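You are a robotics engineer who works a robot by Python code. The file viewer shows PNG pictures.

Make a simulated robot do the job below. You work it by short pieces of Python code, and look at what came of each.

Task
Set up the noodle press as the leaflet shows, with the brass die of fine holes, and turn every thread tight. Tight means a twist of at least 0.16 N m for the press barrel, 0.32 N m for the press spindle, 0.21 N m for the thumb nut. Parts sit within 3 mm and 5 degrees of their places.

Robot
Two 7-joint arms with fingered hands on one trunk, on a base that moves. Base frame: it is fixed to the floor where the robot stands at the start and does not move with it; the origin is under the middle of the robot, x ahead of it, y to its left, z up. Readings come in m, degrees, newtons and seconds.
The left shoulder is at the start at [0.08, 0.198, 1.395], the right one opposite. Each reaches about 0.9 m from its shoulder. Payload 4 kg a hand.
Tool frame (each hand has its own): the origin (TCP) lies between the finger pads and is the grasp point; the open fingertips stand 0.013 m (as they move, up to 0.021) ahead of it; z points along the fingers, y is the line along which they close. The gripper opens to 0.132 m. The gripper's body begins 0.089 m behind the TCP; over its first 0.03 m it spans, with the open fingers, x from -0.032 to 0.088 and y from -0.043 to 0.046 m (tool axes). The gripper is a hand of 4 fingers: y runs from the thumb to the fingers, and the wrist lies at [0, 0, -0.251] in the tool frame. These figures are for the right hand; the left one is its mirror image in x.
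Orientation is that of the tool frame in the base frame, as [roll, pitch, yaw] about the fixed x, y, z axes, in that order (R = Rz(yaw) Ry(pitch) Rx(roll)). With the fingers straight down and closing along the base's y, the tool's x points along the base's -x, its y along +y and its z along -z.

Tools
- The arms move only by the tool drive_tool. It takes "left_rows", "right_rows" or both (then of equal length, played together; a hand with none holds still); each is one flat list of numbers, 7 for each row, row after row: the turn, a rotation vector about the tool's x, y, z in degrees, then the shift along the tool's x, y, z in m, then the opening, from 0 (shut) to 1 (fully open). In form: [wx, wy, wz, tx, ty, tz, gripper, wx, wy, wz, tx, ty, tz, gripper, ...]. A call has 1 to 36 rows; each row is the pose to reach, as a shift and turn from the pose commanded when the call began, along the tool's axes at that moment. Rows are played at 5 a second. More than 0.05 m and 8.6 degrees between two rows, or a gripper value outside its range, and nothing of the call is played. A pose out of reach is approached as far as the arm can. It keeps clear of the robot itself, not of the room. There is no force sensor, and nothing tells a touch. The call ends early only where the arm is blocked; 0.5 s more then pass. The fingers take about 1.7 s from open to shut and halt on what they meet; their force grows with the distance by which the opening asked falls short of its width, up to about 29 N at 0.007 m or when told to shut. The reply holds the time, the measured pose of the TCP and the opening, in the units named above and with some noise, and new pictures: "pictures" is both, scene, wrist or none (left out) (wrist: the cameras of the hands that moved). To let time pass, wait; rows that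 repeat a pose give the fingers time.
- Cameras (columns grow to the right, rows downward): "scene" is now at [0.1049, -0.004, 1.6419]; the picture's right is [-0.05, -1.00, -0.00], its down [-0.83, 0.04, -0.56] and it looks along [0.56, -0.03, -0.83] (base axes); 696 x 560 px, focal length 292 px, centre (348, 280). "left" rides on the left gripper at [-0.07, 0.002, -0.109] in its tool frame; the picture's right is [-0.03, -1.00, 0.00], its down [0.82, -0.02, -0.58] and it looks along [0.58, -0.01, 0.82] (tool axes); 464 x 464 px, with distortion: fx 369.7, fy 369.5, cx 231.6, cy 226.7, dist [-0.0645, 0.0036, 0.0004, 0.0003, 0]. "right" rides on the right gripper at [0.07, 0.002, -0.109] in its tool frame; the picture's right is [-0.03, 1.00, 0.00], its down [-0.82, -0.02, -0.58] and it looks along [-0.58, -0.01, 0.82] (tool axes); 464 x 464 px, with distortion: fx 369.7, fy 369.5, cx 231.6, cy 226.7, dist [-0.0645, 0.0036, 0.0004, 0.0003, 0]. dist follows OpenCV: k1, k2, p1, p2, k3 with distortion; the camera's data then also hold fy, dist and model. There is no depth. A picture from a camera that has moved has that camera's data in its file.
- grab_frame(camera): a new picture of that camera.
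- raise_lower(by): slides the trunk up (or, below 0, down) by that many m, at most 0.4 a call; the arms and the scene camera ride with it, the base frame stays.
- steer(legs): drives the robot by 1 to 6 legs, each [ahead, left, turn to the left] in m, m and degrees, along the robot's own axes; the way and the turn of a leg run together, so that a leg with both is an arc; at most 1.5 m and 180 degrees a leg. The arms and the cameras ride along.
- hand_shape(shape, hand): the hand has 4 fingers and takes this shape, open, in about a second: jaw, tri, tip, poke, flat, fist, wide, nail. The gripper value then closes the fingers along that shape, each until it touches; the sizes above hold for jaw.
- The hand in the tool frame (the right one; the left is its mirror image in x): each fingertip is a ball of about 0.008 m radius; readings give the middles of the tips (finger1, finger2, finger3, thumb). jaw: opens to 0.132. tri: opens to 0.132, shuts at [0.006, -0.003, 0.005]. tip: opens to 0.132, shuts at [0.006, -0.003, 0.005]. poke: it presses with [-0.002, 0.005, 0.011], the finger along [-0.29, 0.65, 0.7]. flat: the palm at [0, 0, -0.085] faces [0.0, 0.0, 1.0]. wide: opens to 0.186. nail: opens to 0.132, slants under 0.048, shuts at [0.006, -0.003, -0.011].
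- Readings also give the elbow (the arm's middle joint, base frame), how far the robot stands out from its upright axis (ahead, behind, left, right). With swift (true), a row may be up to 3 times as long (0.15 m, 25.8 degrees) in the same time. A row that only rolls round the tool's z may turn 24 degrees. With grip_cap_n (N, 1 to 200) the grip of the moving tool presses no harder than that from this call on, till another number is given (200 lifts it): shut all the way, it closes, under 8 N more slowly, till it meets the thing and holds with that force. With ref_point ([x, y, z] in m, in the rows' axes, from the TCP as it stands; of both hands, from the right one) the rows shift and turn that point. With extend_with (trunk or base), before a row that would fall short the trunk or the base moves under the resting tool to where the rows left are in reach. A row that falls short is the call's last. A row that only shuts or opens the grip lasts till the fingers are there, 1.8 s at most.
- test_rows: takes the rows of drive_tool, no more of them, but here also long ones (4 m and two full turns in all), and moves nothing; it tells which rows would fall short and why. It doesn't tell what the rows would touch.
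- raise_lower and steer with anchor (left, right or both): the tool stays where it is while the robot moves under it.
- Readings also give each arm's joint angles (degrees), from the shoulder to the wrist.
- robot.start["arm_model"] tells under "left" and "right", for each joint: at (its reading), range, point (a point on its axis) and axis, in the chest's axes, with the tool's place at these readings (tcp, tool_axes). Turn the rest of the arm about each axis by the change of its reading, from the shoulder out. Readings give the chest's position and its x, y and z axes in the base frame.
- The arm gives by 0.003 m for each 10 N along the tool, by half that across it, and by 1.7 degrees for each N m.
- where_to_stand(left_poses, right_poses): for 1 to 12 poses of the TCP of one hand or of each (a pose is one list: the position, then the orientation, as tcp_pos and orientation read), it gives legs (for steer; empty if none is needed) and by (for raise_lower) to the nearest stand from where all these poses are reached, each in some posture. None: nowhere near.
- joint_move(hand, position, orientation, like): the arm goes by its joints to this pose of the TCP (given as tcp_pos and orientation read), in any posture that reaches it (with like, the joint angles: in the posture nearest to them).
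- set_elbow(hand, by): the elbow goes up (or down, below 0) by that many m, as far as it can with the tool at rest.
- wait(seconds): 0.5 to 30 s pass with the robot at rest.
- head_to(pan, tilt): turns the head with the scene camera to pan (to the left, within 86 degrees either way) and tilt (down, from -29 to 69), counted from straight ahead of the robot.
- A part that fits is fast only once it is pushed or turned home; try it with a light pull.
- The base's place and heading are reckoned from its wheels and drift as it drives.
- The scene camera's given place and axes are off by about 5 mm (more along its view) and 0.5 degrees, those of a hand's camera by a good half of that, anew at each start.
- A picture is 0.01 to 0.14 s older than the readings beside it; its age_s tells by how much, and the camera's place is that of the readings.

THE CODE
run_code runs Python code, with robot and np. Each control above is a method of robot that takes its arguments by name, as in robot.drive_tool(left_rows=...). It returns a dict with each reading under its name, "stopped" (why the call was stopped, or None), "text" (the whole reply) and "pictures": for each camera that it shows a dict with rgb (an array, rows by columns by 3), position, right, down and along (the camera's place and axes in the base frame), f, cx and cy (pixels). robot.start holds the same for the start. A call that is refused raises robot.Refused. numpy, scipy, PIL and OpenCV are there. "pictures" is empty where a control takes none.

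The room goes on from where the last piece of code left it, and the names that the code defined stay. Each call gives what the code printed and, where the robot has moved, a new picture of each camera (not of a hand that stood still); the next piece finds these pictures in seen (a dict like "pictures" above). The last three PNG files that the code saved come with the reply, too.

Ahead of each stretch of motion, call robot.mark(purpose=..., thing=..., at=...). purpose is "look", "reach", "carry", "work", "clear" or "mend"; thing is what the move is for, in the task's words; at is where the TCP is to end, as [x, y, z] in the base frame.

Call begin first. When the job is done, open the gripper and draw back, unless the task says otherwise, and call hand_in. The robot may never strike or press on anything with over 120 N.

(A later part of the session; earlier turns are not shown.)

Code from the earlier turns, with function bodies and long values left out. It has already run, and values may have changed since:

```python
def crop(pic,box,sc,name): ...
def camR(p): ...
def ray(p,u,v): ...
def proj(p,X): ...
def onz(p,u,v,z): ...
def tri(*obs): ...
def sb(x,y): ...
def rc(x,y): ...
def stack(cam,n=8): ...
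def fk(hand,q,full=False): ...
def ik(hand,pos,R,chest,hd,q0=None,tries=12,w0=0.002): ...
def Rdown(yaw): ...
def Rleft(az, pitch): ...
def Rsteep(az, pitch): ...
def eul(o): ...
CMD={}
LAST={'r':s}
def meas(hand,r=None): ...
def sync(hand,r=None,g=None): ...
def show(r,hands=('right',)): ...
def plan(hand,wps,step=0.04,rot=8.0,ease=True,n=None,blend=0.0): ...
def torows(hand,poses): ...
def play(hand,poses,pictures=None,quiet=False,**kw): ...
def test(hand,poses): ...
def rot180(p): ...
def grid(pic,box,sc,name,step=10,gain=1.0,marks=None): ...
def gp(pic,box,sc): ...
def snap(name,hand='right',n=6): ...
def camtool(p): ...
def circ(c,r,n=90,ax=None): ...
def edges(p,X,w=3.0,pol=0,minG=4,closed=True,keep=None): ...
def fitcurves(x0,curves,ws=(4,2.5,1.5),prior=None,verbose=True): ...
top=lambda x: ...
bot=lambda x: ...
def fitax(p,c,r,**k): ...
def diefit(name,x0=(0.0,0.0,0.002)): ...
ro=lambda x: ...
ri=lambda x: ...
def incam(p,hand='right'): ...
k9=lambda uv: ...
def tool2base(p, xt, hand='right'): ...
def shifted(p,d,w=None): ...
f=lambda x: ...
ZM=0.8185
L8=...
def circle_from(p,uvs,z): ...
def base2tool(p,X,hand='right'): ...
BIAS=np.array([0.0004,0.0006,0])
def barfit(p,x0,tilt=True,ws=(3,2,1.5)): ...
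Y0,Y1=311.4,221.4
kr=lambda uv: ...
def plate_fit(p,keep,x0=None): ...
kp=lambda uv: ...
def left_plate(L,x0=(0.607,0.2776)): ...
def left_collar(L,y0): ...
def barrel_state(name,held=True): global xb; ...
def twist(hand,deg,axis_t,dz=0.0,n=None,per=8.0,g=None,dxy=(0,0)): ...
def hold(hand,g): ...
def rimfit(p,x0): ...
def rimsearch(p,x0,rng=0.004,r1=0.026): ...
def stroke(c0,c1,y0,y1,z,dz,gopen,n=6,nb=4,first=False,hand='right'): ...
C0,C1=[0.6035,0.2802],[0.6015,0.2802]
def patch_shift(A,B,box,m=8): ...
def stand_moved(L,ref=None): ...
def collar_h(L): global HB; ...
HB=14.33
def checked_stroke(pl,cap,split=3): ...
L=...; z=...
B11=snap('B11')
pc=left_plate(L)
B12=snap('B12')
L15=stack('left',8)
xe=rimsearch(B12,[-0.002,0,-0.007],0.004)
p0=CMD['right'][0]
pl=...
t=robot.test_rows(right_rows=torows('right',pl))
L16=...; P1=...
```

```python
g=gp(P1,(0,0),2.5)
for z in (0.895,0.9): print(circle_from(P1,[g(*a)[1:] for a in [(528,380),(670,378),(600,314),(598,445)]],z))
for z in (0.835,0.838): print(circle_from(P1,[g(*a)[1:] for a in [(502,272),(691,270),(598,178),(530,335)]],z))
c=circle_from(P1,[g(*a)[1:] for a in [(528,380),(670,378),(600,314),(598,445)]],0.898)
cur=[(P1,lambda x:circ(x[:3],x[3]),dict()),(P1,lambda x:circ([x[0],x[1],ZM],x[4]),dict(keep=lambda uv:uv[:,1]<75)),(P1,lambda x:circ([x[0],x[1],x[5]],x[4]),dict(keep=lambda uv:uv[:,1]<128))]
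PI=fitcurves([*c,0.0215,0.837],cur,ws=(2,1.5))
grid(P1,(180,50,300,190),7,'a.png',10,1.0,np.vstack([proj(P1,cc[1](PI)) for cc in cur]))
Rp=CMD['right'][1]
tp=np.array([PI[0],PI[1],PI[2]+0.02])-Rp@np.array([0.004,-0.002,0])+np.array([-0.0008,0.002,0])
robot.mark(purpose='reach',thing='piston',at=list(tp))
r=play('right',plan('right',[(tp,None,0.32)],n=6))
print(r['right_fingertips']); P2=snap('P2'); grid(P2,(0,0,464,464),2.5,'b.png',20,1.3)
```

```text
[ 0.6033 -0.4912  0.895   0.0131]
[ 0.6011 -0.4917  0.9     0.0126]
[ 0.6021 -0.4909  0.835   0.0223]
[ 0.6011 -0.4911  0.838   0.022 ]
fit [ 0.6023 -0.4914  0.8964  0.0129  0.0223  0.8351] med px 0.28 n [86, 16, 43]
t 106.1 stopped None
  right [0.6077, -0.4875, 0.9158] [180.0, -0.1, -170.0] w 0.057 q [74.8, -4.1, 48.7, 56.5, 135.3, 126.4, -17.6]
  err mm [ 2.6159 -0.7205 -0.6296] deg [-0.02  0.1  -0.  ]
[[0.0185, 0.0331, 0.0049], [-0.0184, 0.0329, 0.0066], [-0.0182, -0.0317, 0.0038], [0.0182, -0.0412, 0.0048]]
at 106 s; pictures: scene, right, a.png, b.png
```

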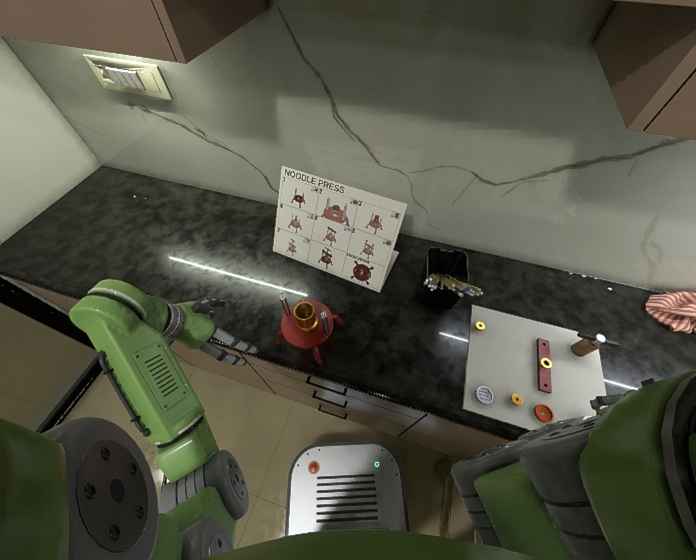

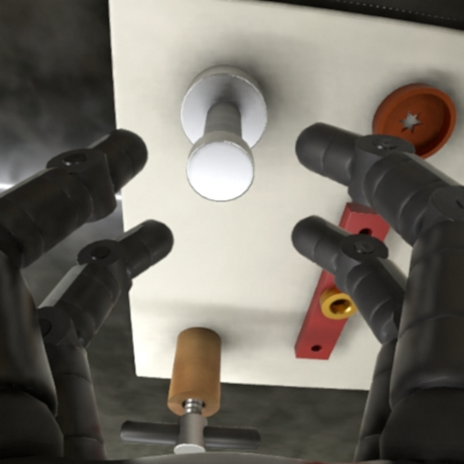

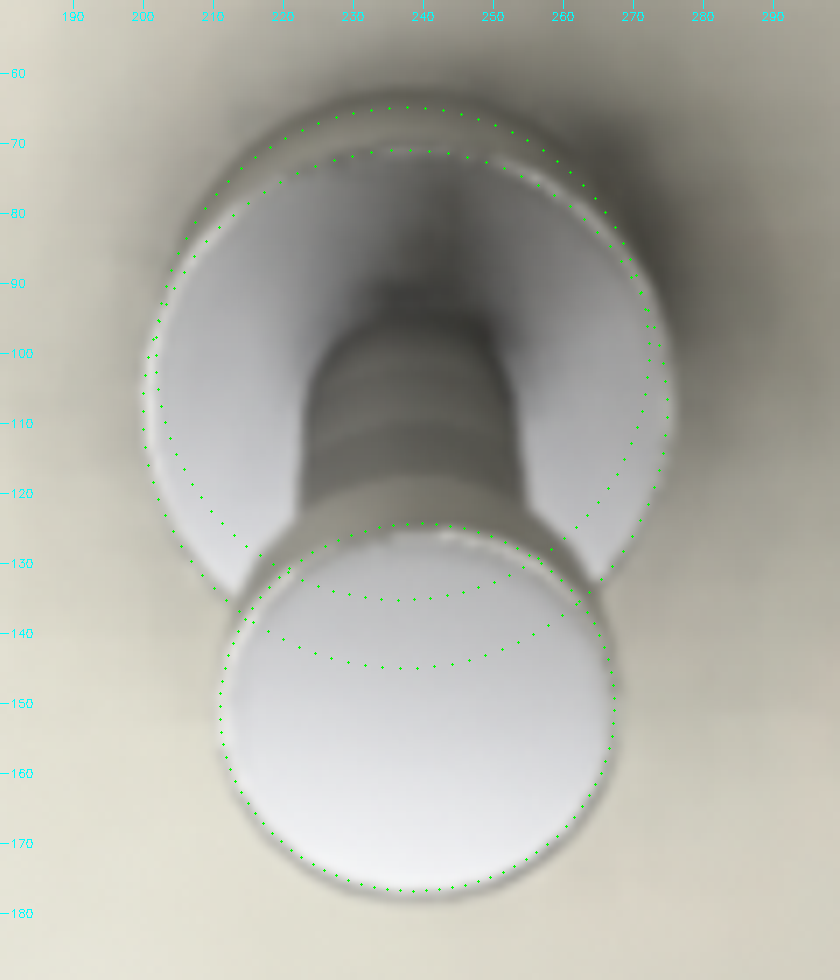

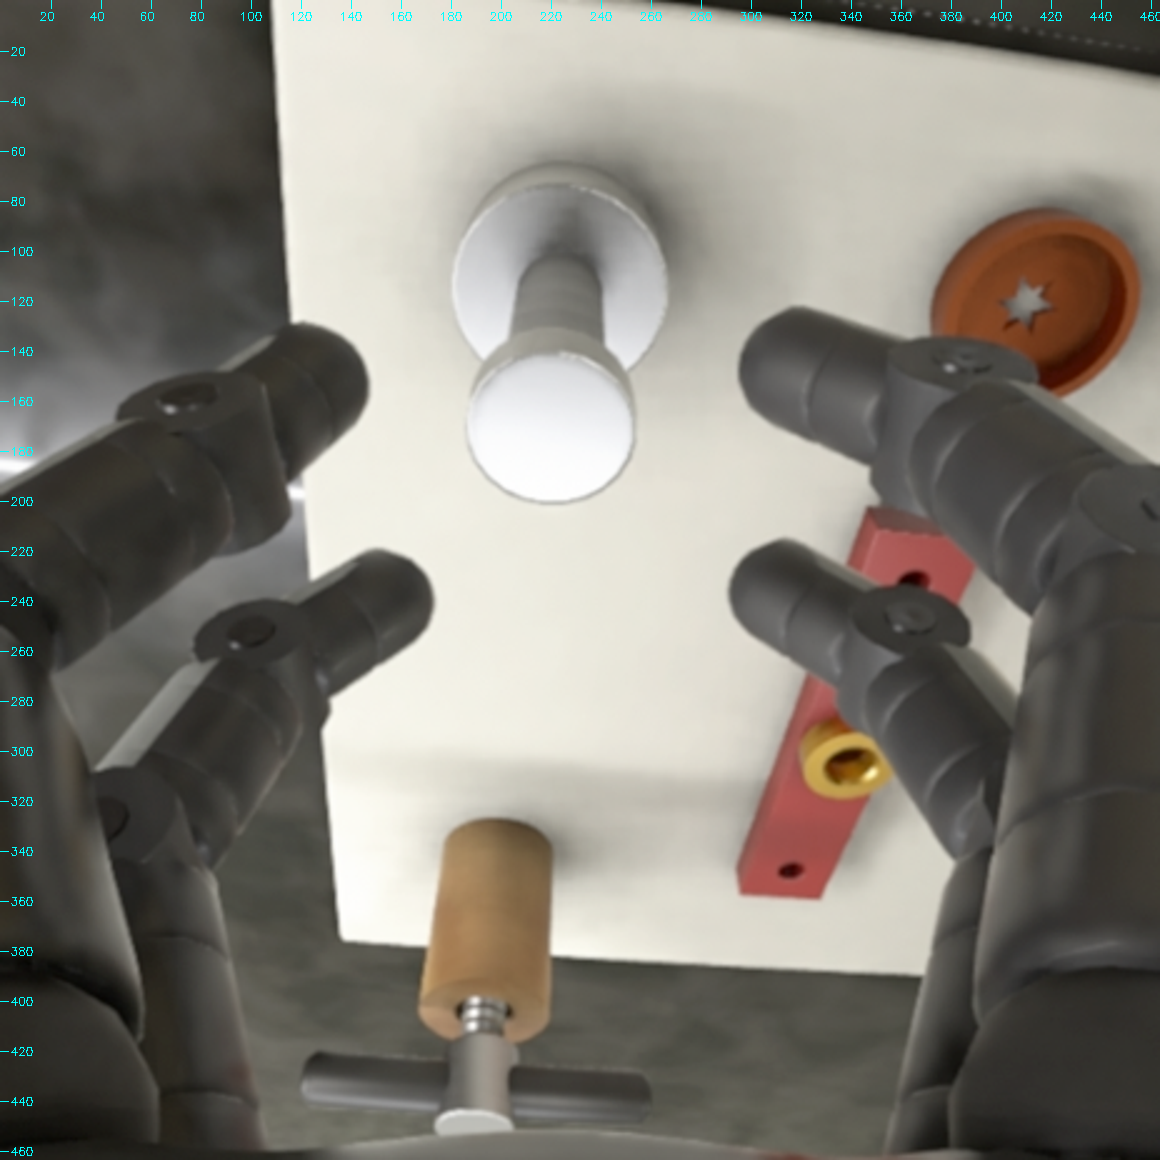

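```python
cur=[(P2,lambda x:circ(x[:3],PI[3]),dict()),(P2,lambda x:circ([x[0],x[1],x[2]-0.0613],PI[4]),dict(keep=lambda uv:uv[:,1]<135))]
c=onz(P2,220.4,170.5,0.8964)
x=fitcurves(c,cur,ws=(2,1.5)); xt=base2tool(P2,x); print(xt)
PINCH=np.array([0.018,0,0])+BIAS
d=Rp@(xt-PINCH-[0,0,0.0002]); print(d)
tp=CMD['right'][0]+d
robot.mark(purpose='reach',thing='piston',at=list(tp))
r=play('right',plan('right',[(tp+[0,0,0.011],None,0.30),(tp,None,0.29)],step=0.008))
print(r['right_fingertips']); P3=snap('P3')
def headfit(p,uv,z0,r_):
    q=incam(p); c=onz(q,*uv,z0)
    return fitcurves(c,[(q,lambda x:circ(x[:3],r_),dict())],ws=(3,2,1.5))
uv=proj(incam(P3),PINCH); print(uv); xt=headfit(P3,uv,0,PI[3])
grid(P3,(100,40,370,280),4,'a.png',20,1.1,proj(incam(P3),circ(xt,PI[3])))
```

```text
fit [ 0.6022 -0.4923  0.8986] med px 0.25 n [73, 52]
[ 0.0054 -0.0033  0.0181]
[ 0.0135 -0.0016 -0.0179]
t 107.8 stopped None
  right [0.6198, -0.4903, 0.8968] [180.0, -0.1, -170.0] w 0.0373 q [73.5, -0.3, 44.0, 54.6, 138.0, 121.9, -13.6]
  err mm [ 1.2331 -1.9388 -1.7246] deg [-0.02  0.1  -0.  ]
[[0.0181, 0.0266, 0.0049], [-0.0173, 0.0266, 0.0062], [-0.0175, -0.0273, 0.0049], [0.0174, -0.0281, 0.0068]]
[229.397 159.392]
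fit [0.0183 0.001  0.0016] med px 0.25 n [83]
at 108 s; pictures: scene, right, a.png
```

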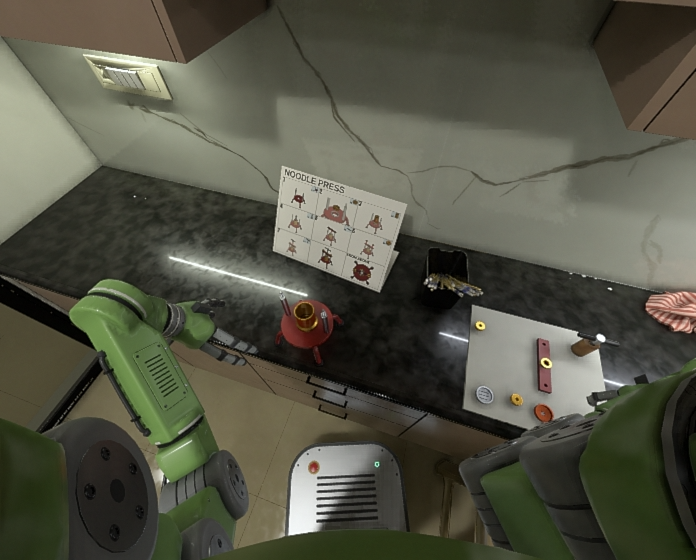

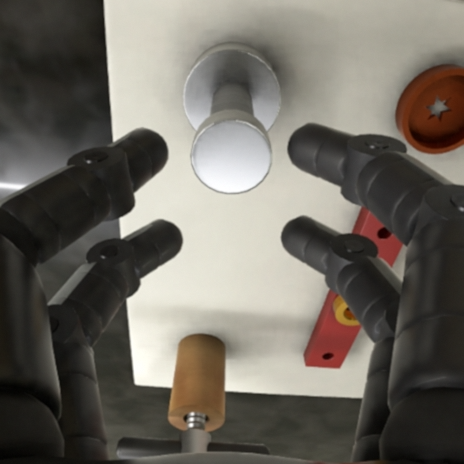

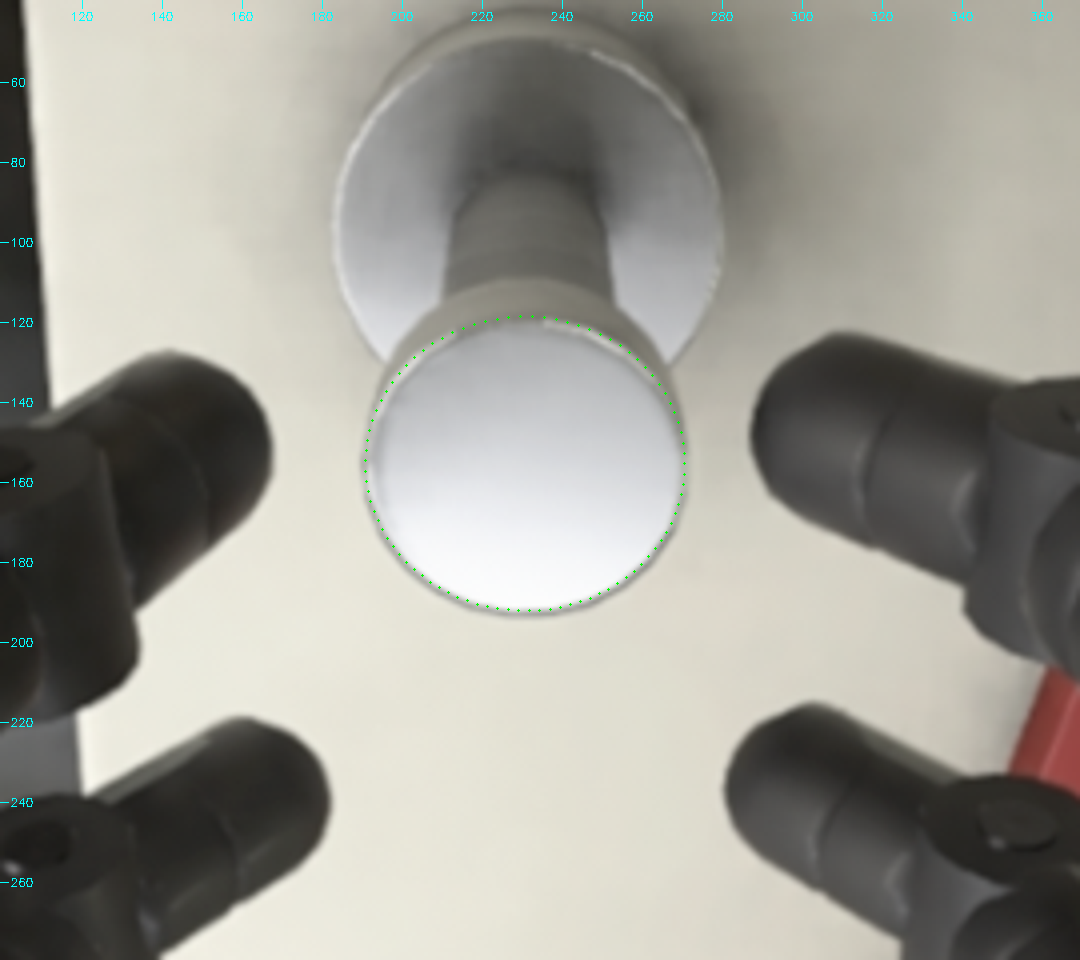

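```python
tp=CMD['right'][0]+np.array([0,0,-0.0025])
robot.mark(purpose='reach',thing='piston',at=list(tp))
r=play('right',[(tp,Rp,0.26),(tp,Rp,0.0)],grip_cap_n=14); print(r['right_fingertips'])
P4=snap('P4'); 
def pistfit(p,x0,ws=(3,2,1.5)):
    q=incam(p); ax=lambda x:np.array([x[3],x[4],1.])/np.linalg.norm([x[3],x[4],1.])
    cur=[(q,lambda x:circ(x[:3],PI[3],90,ax(x)),dict(keep=lambda uv:abs(uv[:,1]-uv[:,1].mean())>22)),(q,lambda x:circ(x[:3]+ax(x)*0.0613,PI[4],120,ax(x)),dict(keep=lambda uv:uv[:,1]<115))]
    x=fitcurves(x0,cur,ws=ws)
    grid(p,(120,20,350,280),4.2,'a.png',20,1.1,np.vstack([proj(q,c[1](x)) for c in cur])); return x
xp=pistfit(P4,[xt[0],xt[1],xt[2]-0.002,0,0])
```

```text
t 109.3 stopped None
  right [0.6199, -0.4899, 0.897] [180.0, -0.1, -170.0] w 0.0155 q [73.6, -0.3, 43.7, 54.6, 138.2, 121.5, -13.4]
  err mm [ 1.3331 -1.5388  0.9754] deg [-0.02  0.1  -0.  ]
[[0.0181, 0.0211, 0.0041], [-0.0184, 0.01, 0.0052], [-0.0182, -0.0102, 0.005], [0.0178, -0.0189, 0.0062]]
fit [ 0.0182  0.0008 -0.0004 -0.0046  0.0089] med px 0.27 n [53, 54]
at 109 s; pictures: scene, right, a.png
```

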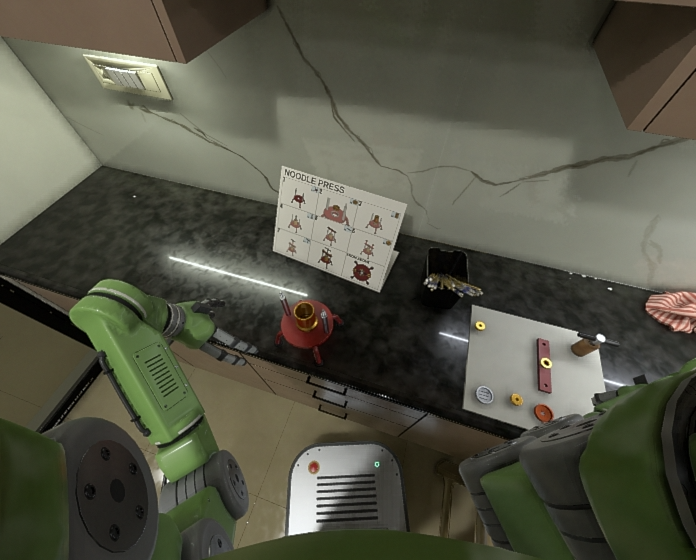

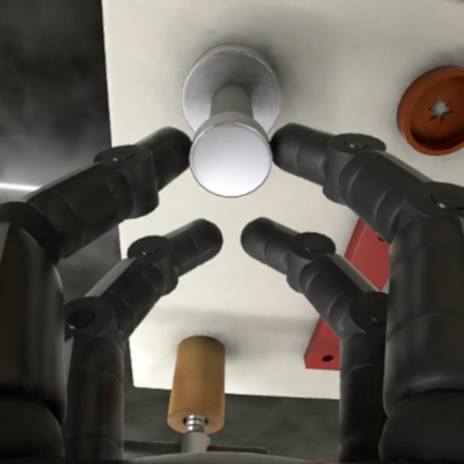

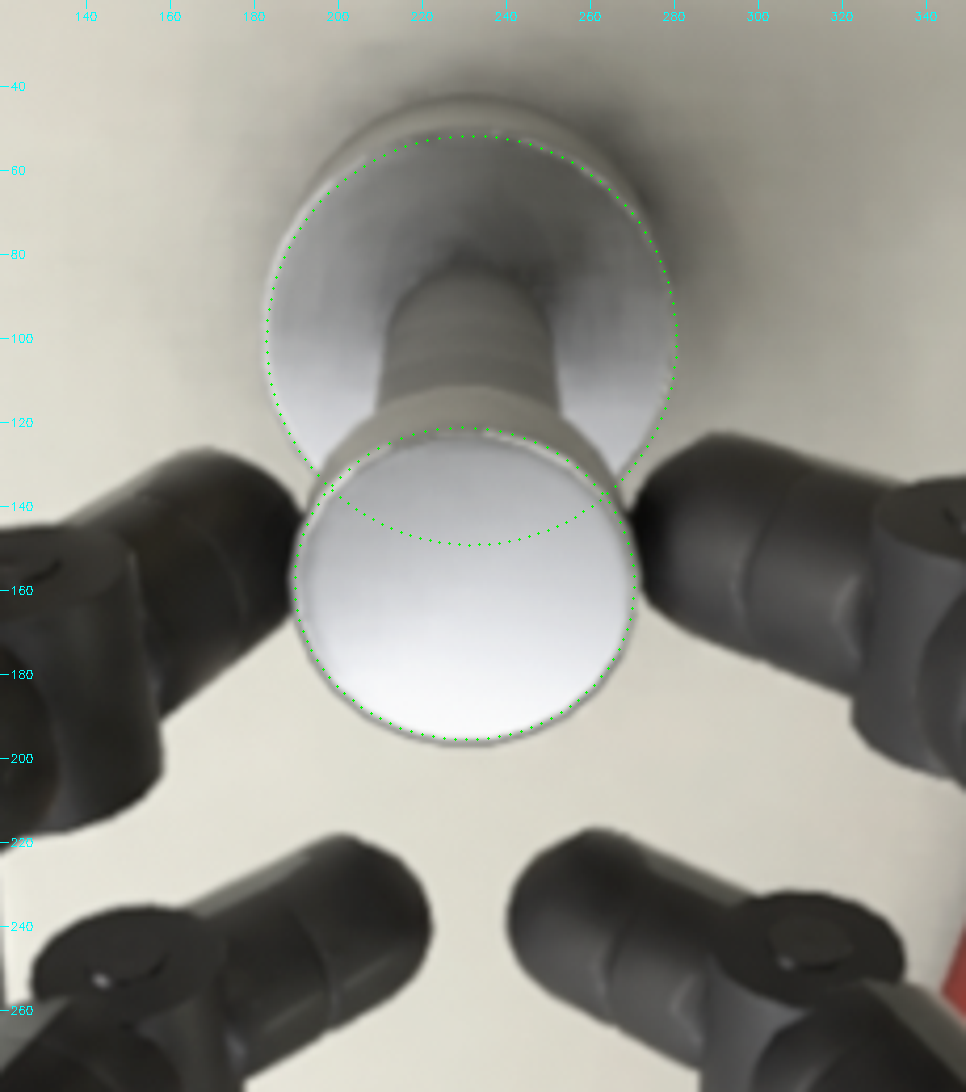

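```python
p0=CMD['right'][0]
robot.mark(purpose='carry',thing='piston',at=list(p0+[0,0,0.04]))
r=play('right',plan('right',[(p0+[0,0,0.04],None,0)],step=0.012)); print(r['right_fingertips'])
P5=snap('P5'); xp=pistfit(P5,xp)
pc=left_plate(L16); print('stand in left view',pc, 'before',left_plate(L8))
xs=tool2base(B12,xe); print('barrel top by right cam',xs)
```

```text
t 110.7 stopped None
  right [0.6204, -0.488, 0.937] [180.0, 0.0, -170.0] w 0.0121 q [73.5, -2.7, 50.6, 55.6, 133.0, 130.2, -18.7]
  err mm [1.8331 0.3612 0.9754] deg [-0. -0. -0.]
[[0.0177, 0.0188, 0.0055], [-0.0184, 0.0045, 0.0042], [-0.0175, -0.0045, 0.0047], [0.0177, -0.0159, 0.0048]]
fit [0.0182 0.0014 0.0022 0.0209 0.0011] med px 0.2 n [50, 60]
stand in left view [0.6074 0.2793] before [0.6067 0.2758]
barrel top by right cam [0.6014 0.2804 0.9556]
at 111 s; pictures: scene, right, a.png
```

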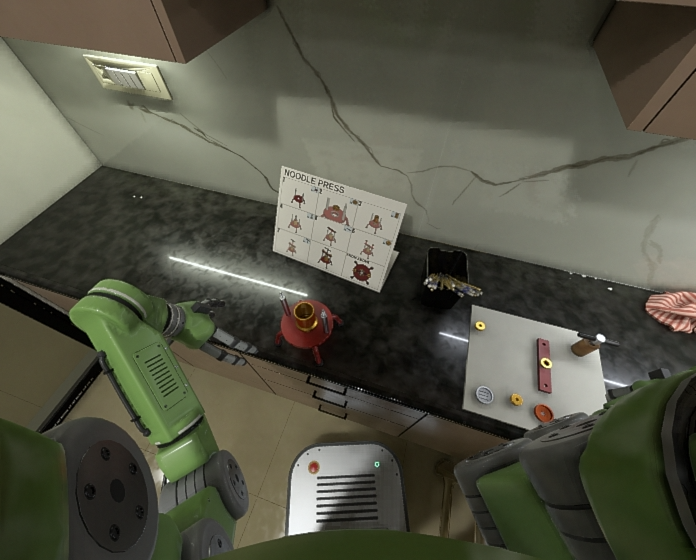

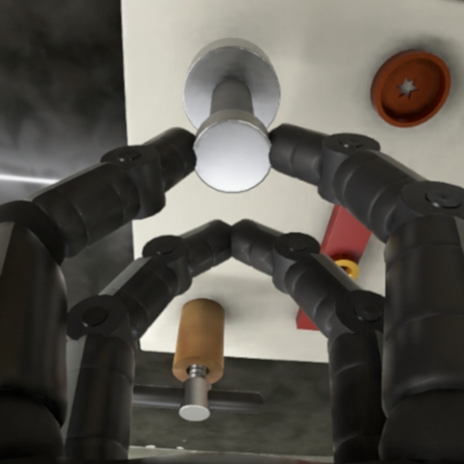

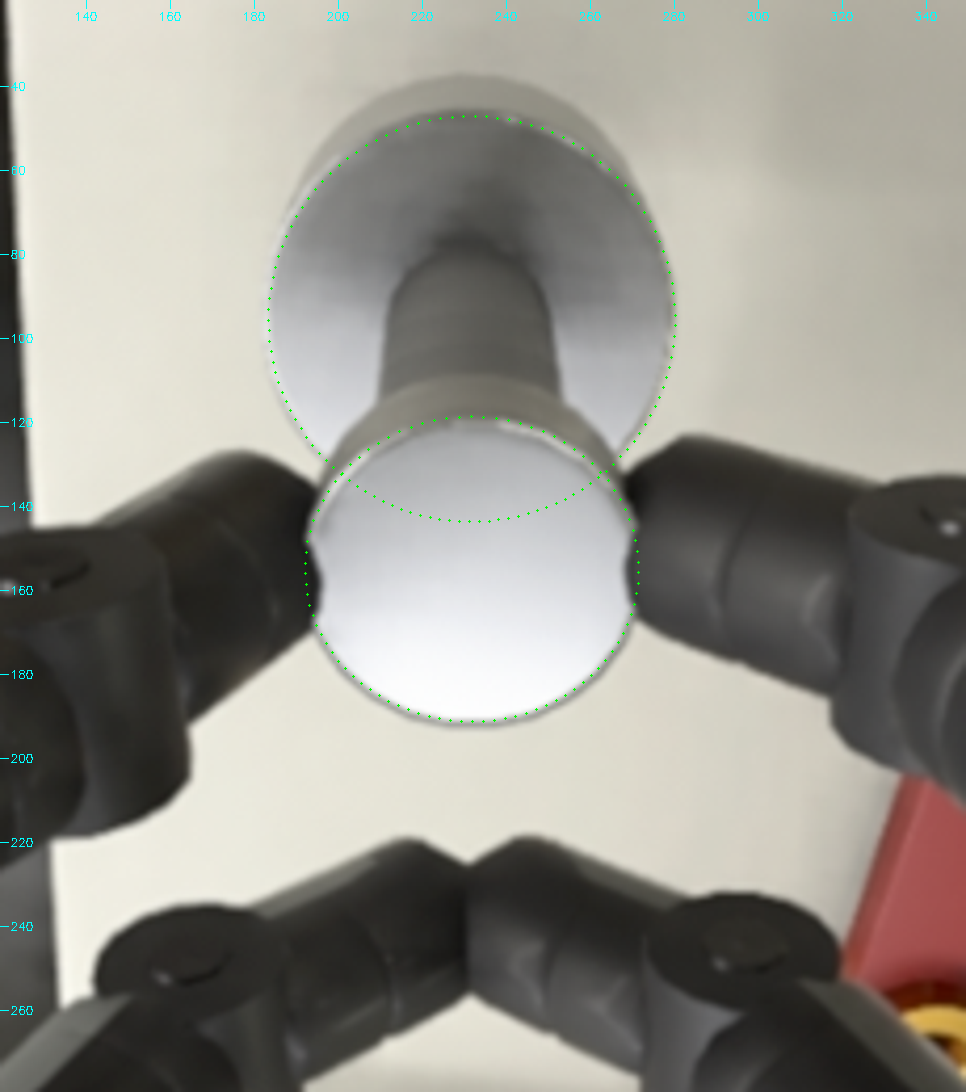

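```python
def via(xy,z,yaw,off,g=0.0):
    R=Rdown(yaw); return (np.r_[xy,z]-R@np.array([off[0],off[1],0]),R,g)
off=np.array([0.0195,0.0014]); YP=265.5
pl=plan('right',[via((0.645,-0.33),0.985,204,off),via((0.665,-0.08),1.025,228,off),via((0.675,0.15),1.055,250,off),via((0.660,0.255),1.06,261,off),via((0.612,0.279),1.06,YP,off),via((0.602,0.2815),1.052,YP,off)],step=0.033)
t=robot.test_rows(right_rows=torows('right',pl)); print(len(pl),t['text'])
if 'every row is in reach' in t['text']:
    robot.mark(purpose='carry',thing='piston',at=list(pl[-1][0]))
    r=play('right',pl)
    P6=snap('P6'); L17=stack('left',8)
    xp=pistfit(P6,xp)
    grid(P6,(120,0,350,220),5,'c.png',20,1.3)
    grid(L17,(130,200,280,400),5,'b.png',10,1.4)
```

```text
28 every row is in reach
right fingertips at the last pose, as now bent (base frame): [[0.585, 0.283, 1.046], [0.601, 0.318, 1.047], [0.611, 0.317, 1.047], [0.62, 0.281, 1.046]]
t 117.4 stopped None
  right [0.6033, 0.299, 1.0509] [179.9, -0.1, -94.3] w 0.0117 q [-37.1, 15.3, 52.1, 45.7, 119.1, 149.0, 2.5]
  err mm [-1.6256 -1.83   -1.1   ] deg [-0.09  0.11  0.2 ]
fit [0.019  0.0005 0.0004 0.0058 0.0143] med px 0.29 n [51, 72]
at 117 s; pictures: scene, right, a.png, c.png, b.png
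```

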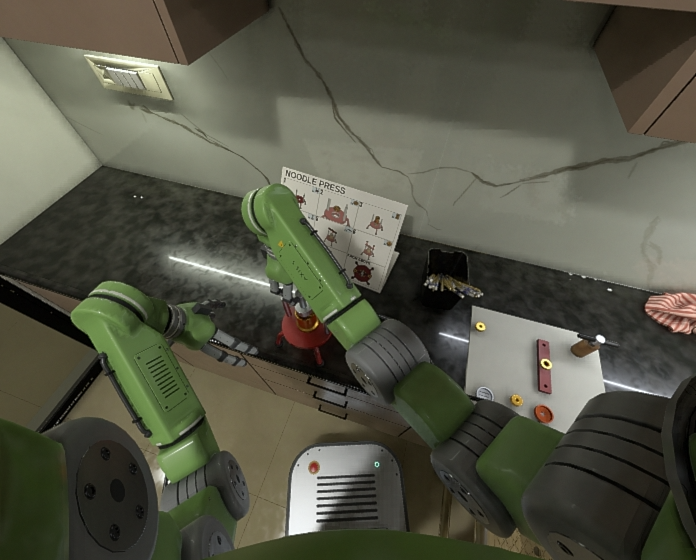

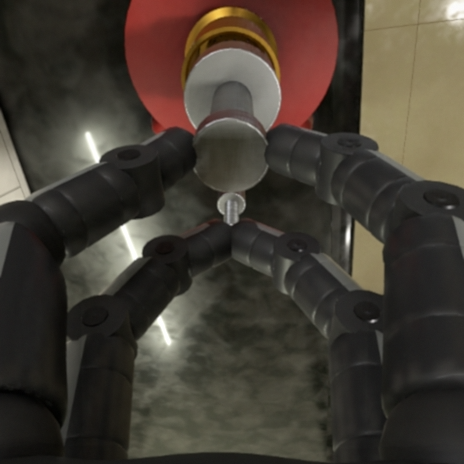

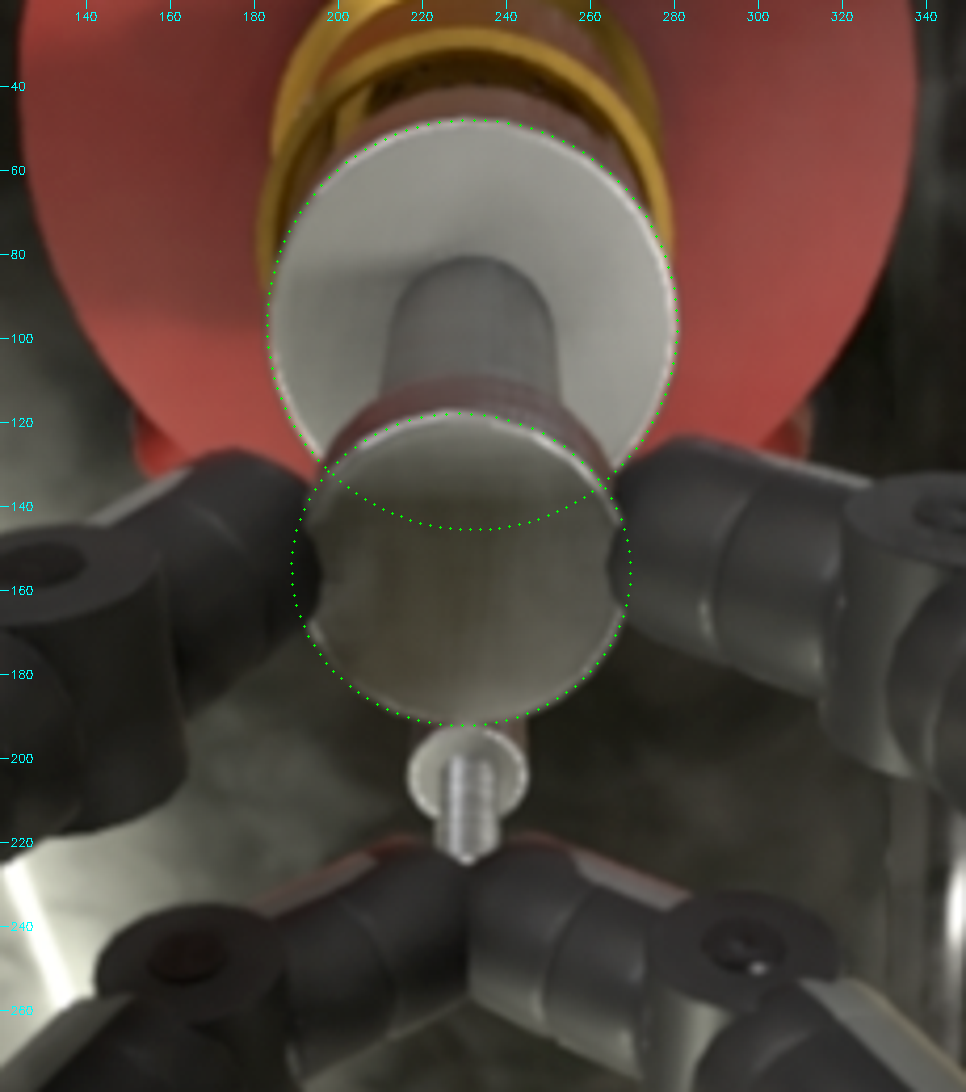

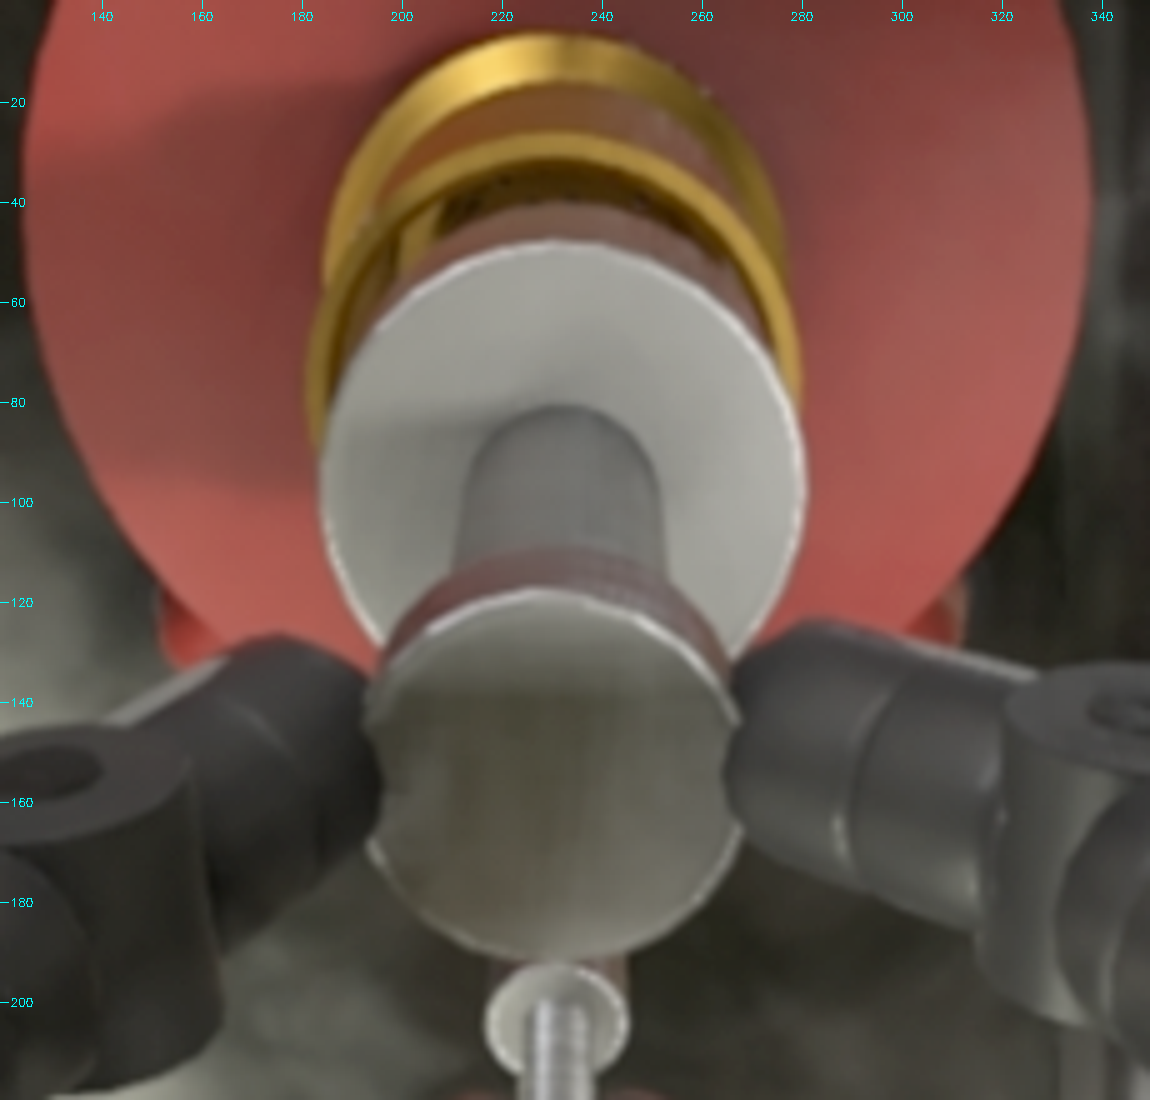

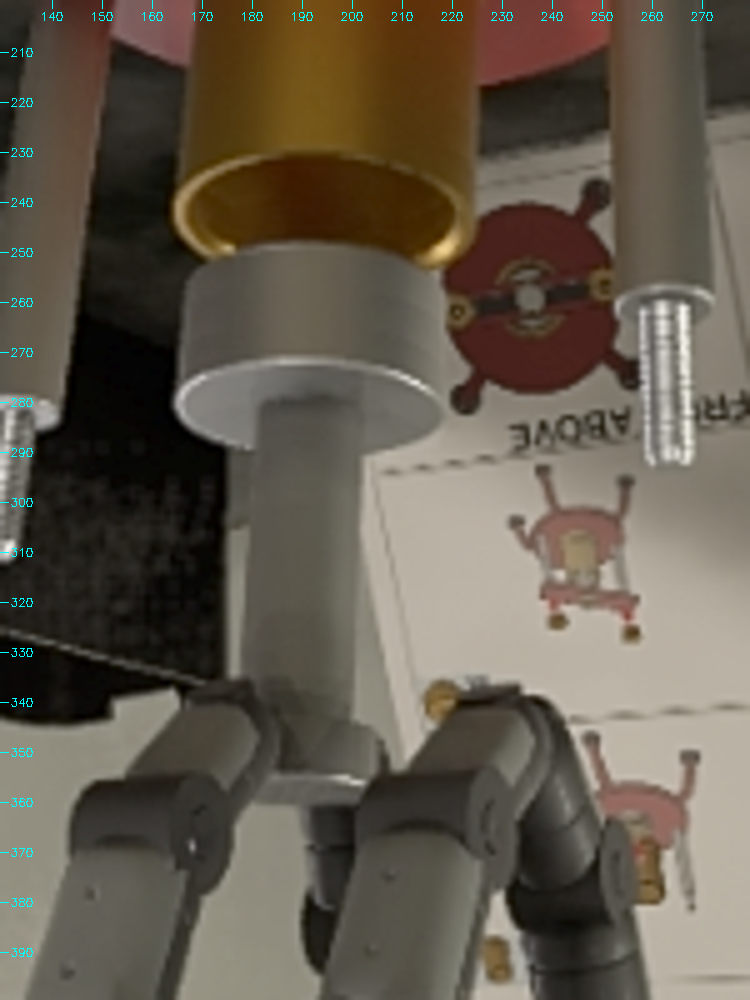

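```python
def cfit(p,uv,z,r_,ws=(3,2,1.5),free_r=True,**o):
    c=onz(p,*uv,z)
    if free_r: x=fitcurves([c[0],c[1],r_],[(p,lambda x:circ([x[0],x[1],z],x[2],120),o)],ws=ws)
    else: x=np.r_[fitcurves([c[0],c[1]],[(p,lambda x:circ([x[0],x[1],z],r_,120),o)],ws=ws),r_]
    return np.array([x[0],x[1],z,x[2]])
def lat(p,a,b):
    v=np.array(a[:2])-p['position'][:2]; v/=np.linalg.norm(v); n=np.array([-v[1],v[0]]); d=np.array(a[:2])-np.array(b[:2])
    return n,n@d,v@d
def solve_lat(*ms):
    A=np.array([m[0] for m in ms]); b=np.array([m[1] for m in ms]); print('lateral mm',b*1000,'along mm',np.array([m[2] for m in ms])*1000); return np.linalg.lstsq(A,b,rcond=None)[0]
rimR=cfit(P6,(230.5,78),0.9556,0.026,keep=lambda uv:uv[:,1]<80)
pb=tool2base(P6,xp[:3]+np.array([xp[3],xp[4],1])*0.0613); print(pb)
pisR=cfit(P6,(232,96.5),pb[2],0.0223,keep=lambda uv:uv[:,1]<120,pol=-1)
rimL=cfit(L17,(194,243),0.9545,0.026,keep=lambda uv:(uv[:,1]<248))
pisL=cfit(L17,(191.3,281),0.988,0.0223,keep=lambda uv:(abs(uv[:,0]-191)>12)|(uv[:,1]<278))
d=solve_lat(lat(P6,rimR,pisR),lat(L17,rimL,pisL)); print(d*1000)
grid(L17,(150,220,235,300),12,'b.png',10,1.2,np.r_[proj(L17,circ(rimL[:3],rimL[3])),proj(L17,circ(pisL[:3],pisL[3])),proj(L17,circ(pisL[:3]-[0,0,0.02],pisL[3]))])
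grid(P6,(170,10,295,150),8,'a.png',10,1.2,np.r_[proj(P6,circ(rimR[:3],rimR[3])),proj(P6,circ(pisR[:3],pisR[3]))])
```

```text
fit [0.6037 0.2788 0.0263] med px 0.08 n [57]
[0.603  0.2798 0.9887]
fit [0.603  0.2796 0.0222] med px 0.3 n [77]
fit [0.6057 0.2767 0.025 ] med px 0.24 n [63]
fit [0.6085 0.2753 0.0224] med px 0.22 n [96]
lateral mm [-0.8547 -0.5124] along mm [-0.7293 -3.0637]
[ 0.7279 -1.1501]
at 117 s; pictures: b.png, a.png
```

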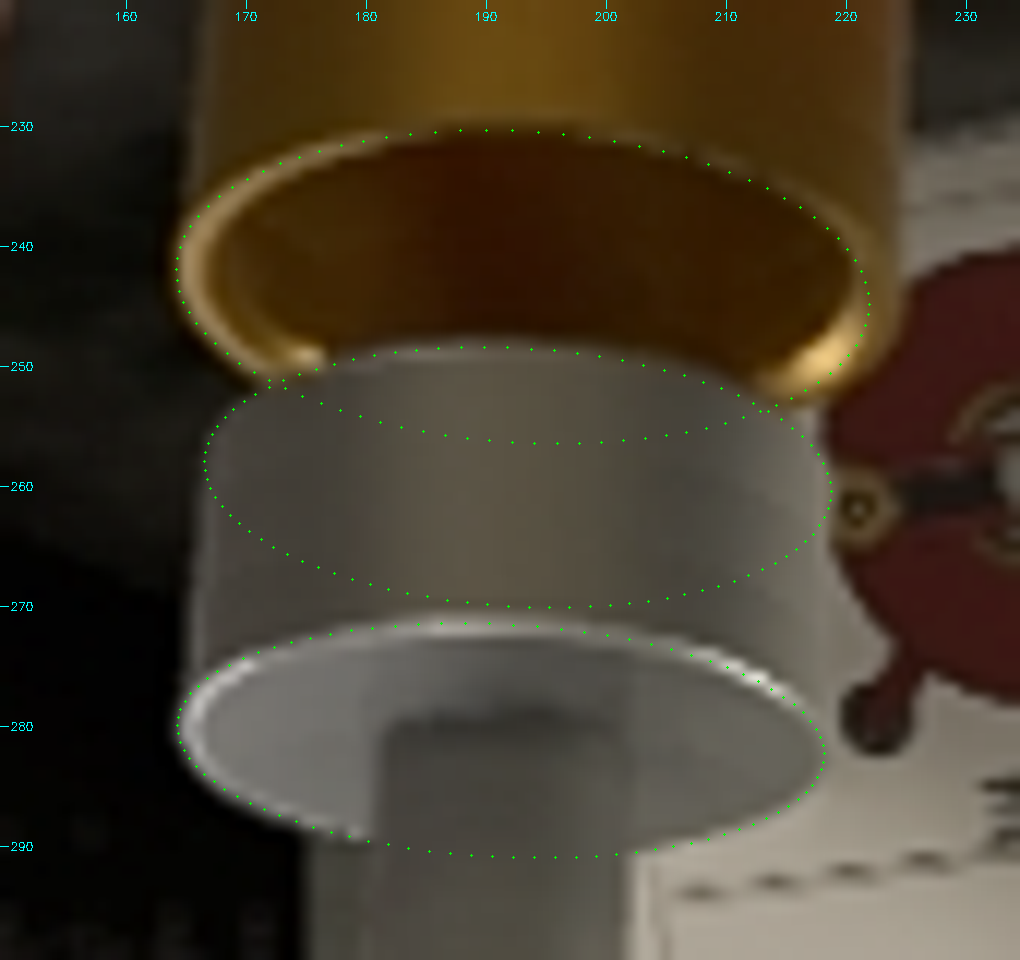

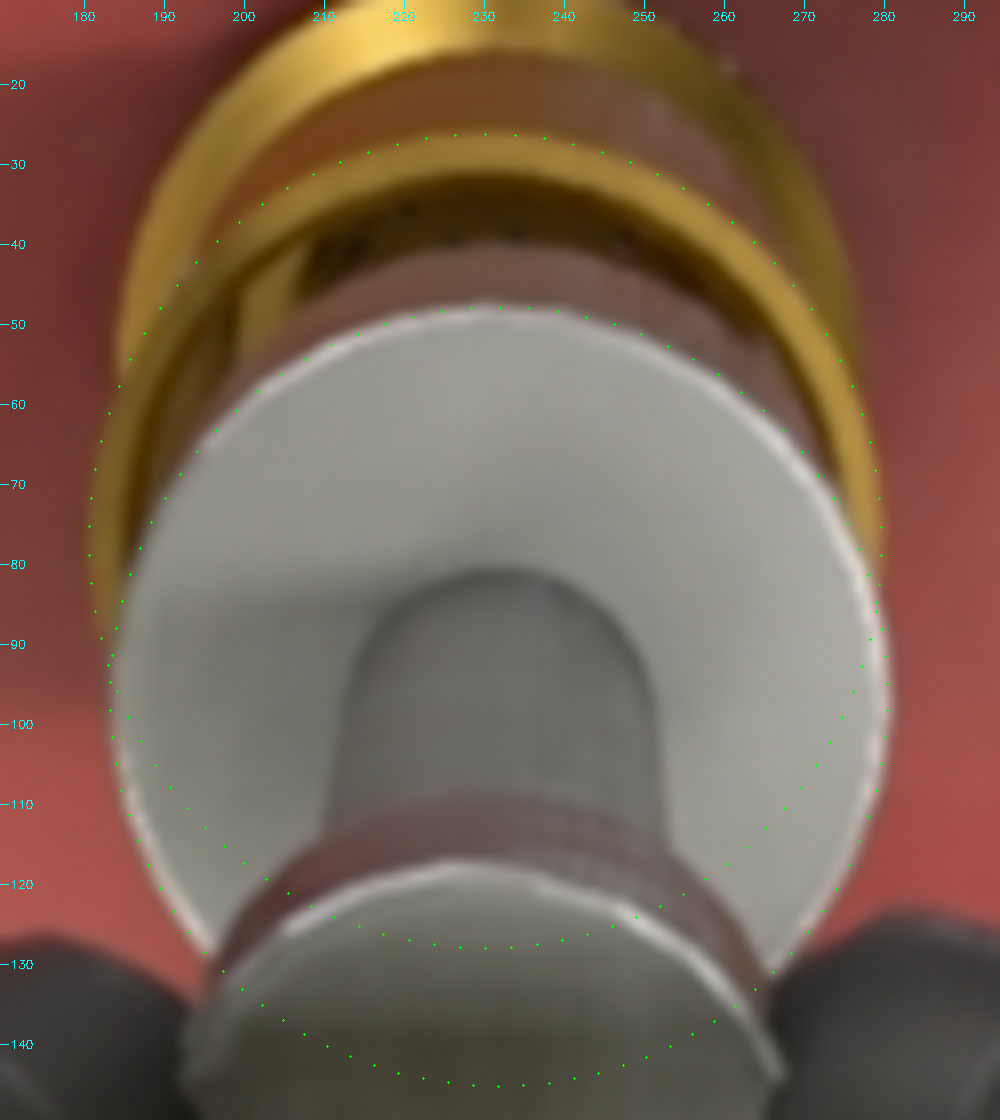

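```python
p0=CMD['right'][0]+np.array([0.0005,-0.0004,-0.010])
robot.mark(purpose='carry',thing='piston',at=list(p0))
r=play('right',plan('right',[(p0,None,0)],step=0.005))
P7=snap('P7'); L18=stack('left',8)
def pist_off(P_,L,zb):
    cR=proj(P_,[0.603,0.2795,0.9556])
    rimR=cfit(P_,cR,0.9556,0.0262,keep=lambda uv:uv[:,1]<cR[1]+8,ws=(4,2,1.5))
    pb=tool2base(P_,xp[:3]+np.array([xp[3],xp[4],1])*0.0613)
    pisR=cfit(P_,(232,96.5),pb[2],0.0223,keep=lambda uv:uv[:,1]<120,pol=-1)
    rimL=cfit(L,(194,243),0.9545,0.0262,free_r=False,keep=lambda uv:(abs(uv[:,0]-194)>26),ws=(2,1.5))
    cL=proj(L,[0.6085,0.2753,zb])
    pisL=cfit(L,cL,zb,0.0224,keep=lambda uv:(abs(uv[:,0]-191)>12)|(uv[:,1]<cL[1]))
    d=solve_lat(lat(P_,rimR,pisR),lat(L,rimL,pisL)); print(d*1000)
    grid(L,(150,215,235,295),12,'b.png',10,1.2,np.r_[proj(L,circ(rimL[:3],rimL[3])),proj(L,circ(pisL[:3],pisL[3]))])
    grid(P_,(170,10,295,150),8,'a.png',10,1.2,np.r_[proj(P_,circ(rimR[:3],rimR[3])),proj(P_,circ(pisR[:3],pisR[3]))]); return d
d=pist_off(P7,L18,0.978)
```

```text
t 118.6 stopped None
  right [0.6049, 0.299, 1.0411] [179.9, -0.2, -94.3] w 0.0117 q [-37.0, 15.5, 50.0, 46.9, 120.5, 147.2, 3.8]
  err mm [-0.5256 -1.43   -0.9   ] deg [-0.19  0.12  0.2 ]
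fit [0.6034 0.2796 0.0249] med px 0.49 n [50]
fit [0.6026 0.2794 0.0225] med px 0.55 n [51]
fit [0.606  0.2781] med px 0.12 n [37]
fit [0.6112 0.2742 0.0224] med px 0.15 n [100]
lateral mm [-0.7679  0.1822] along mm [ 0.2571 -6.5522]
[ 0.7385 -0.2997]
at 119 s; pictures: scene, right, b.png, a.png
```

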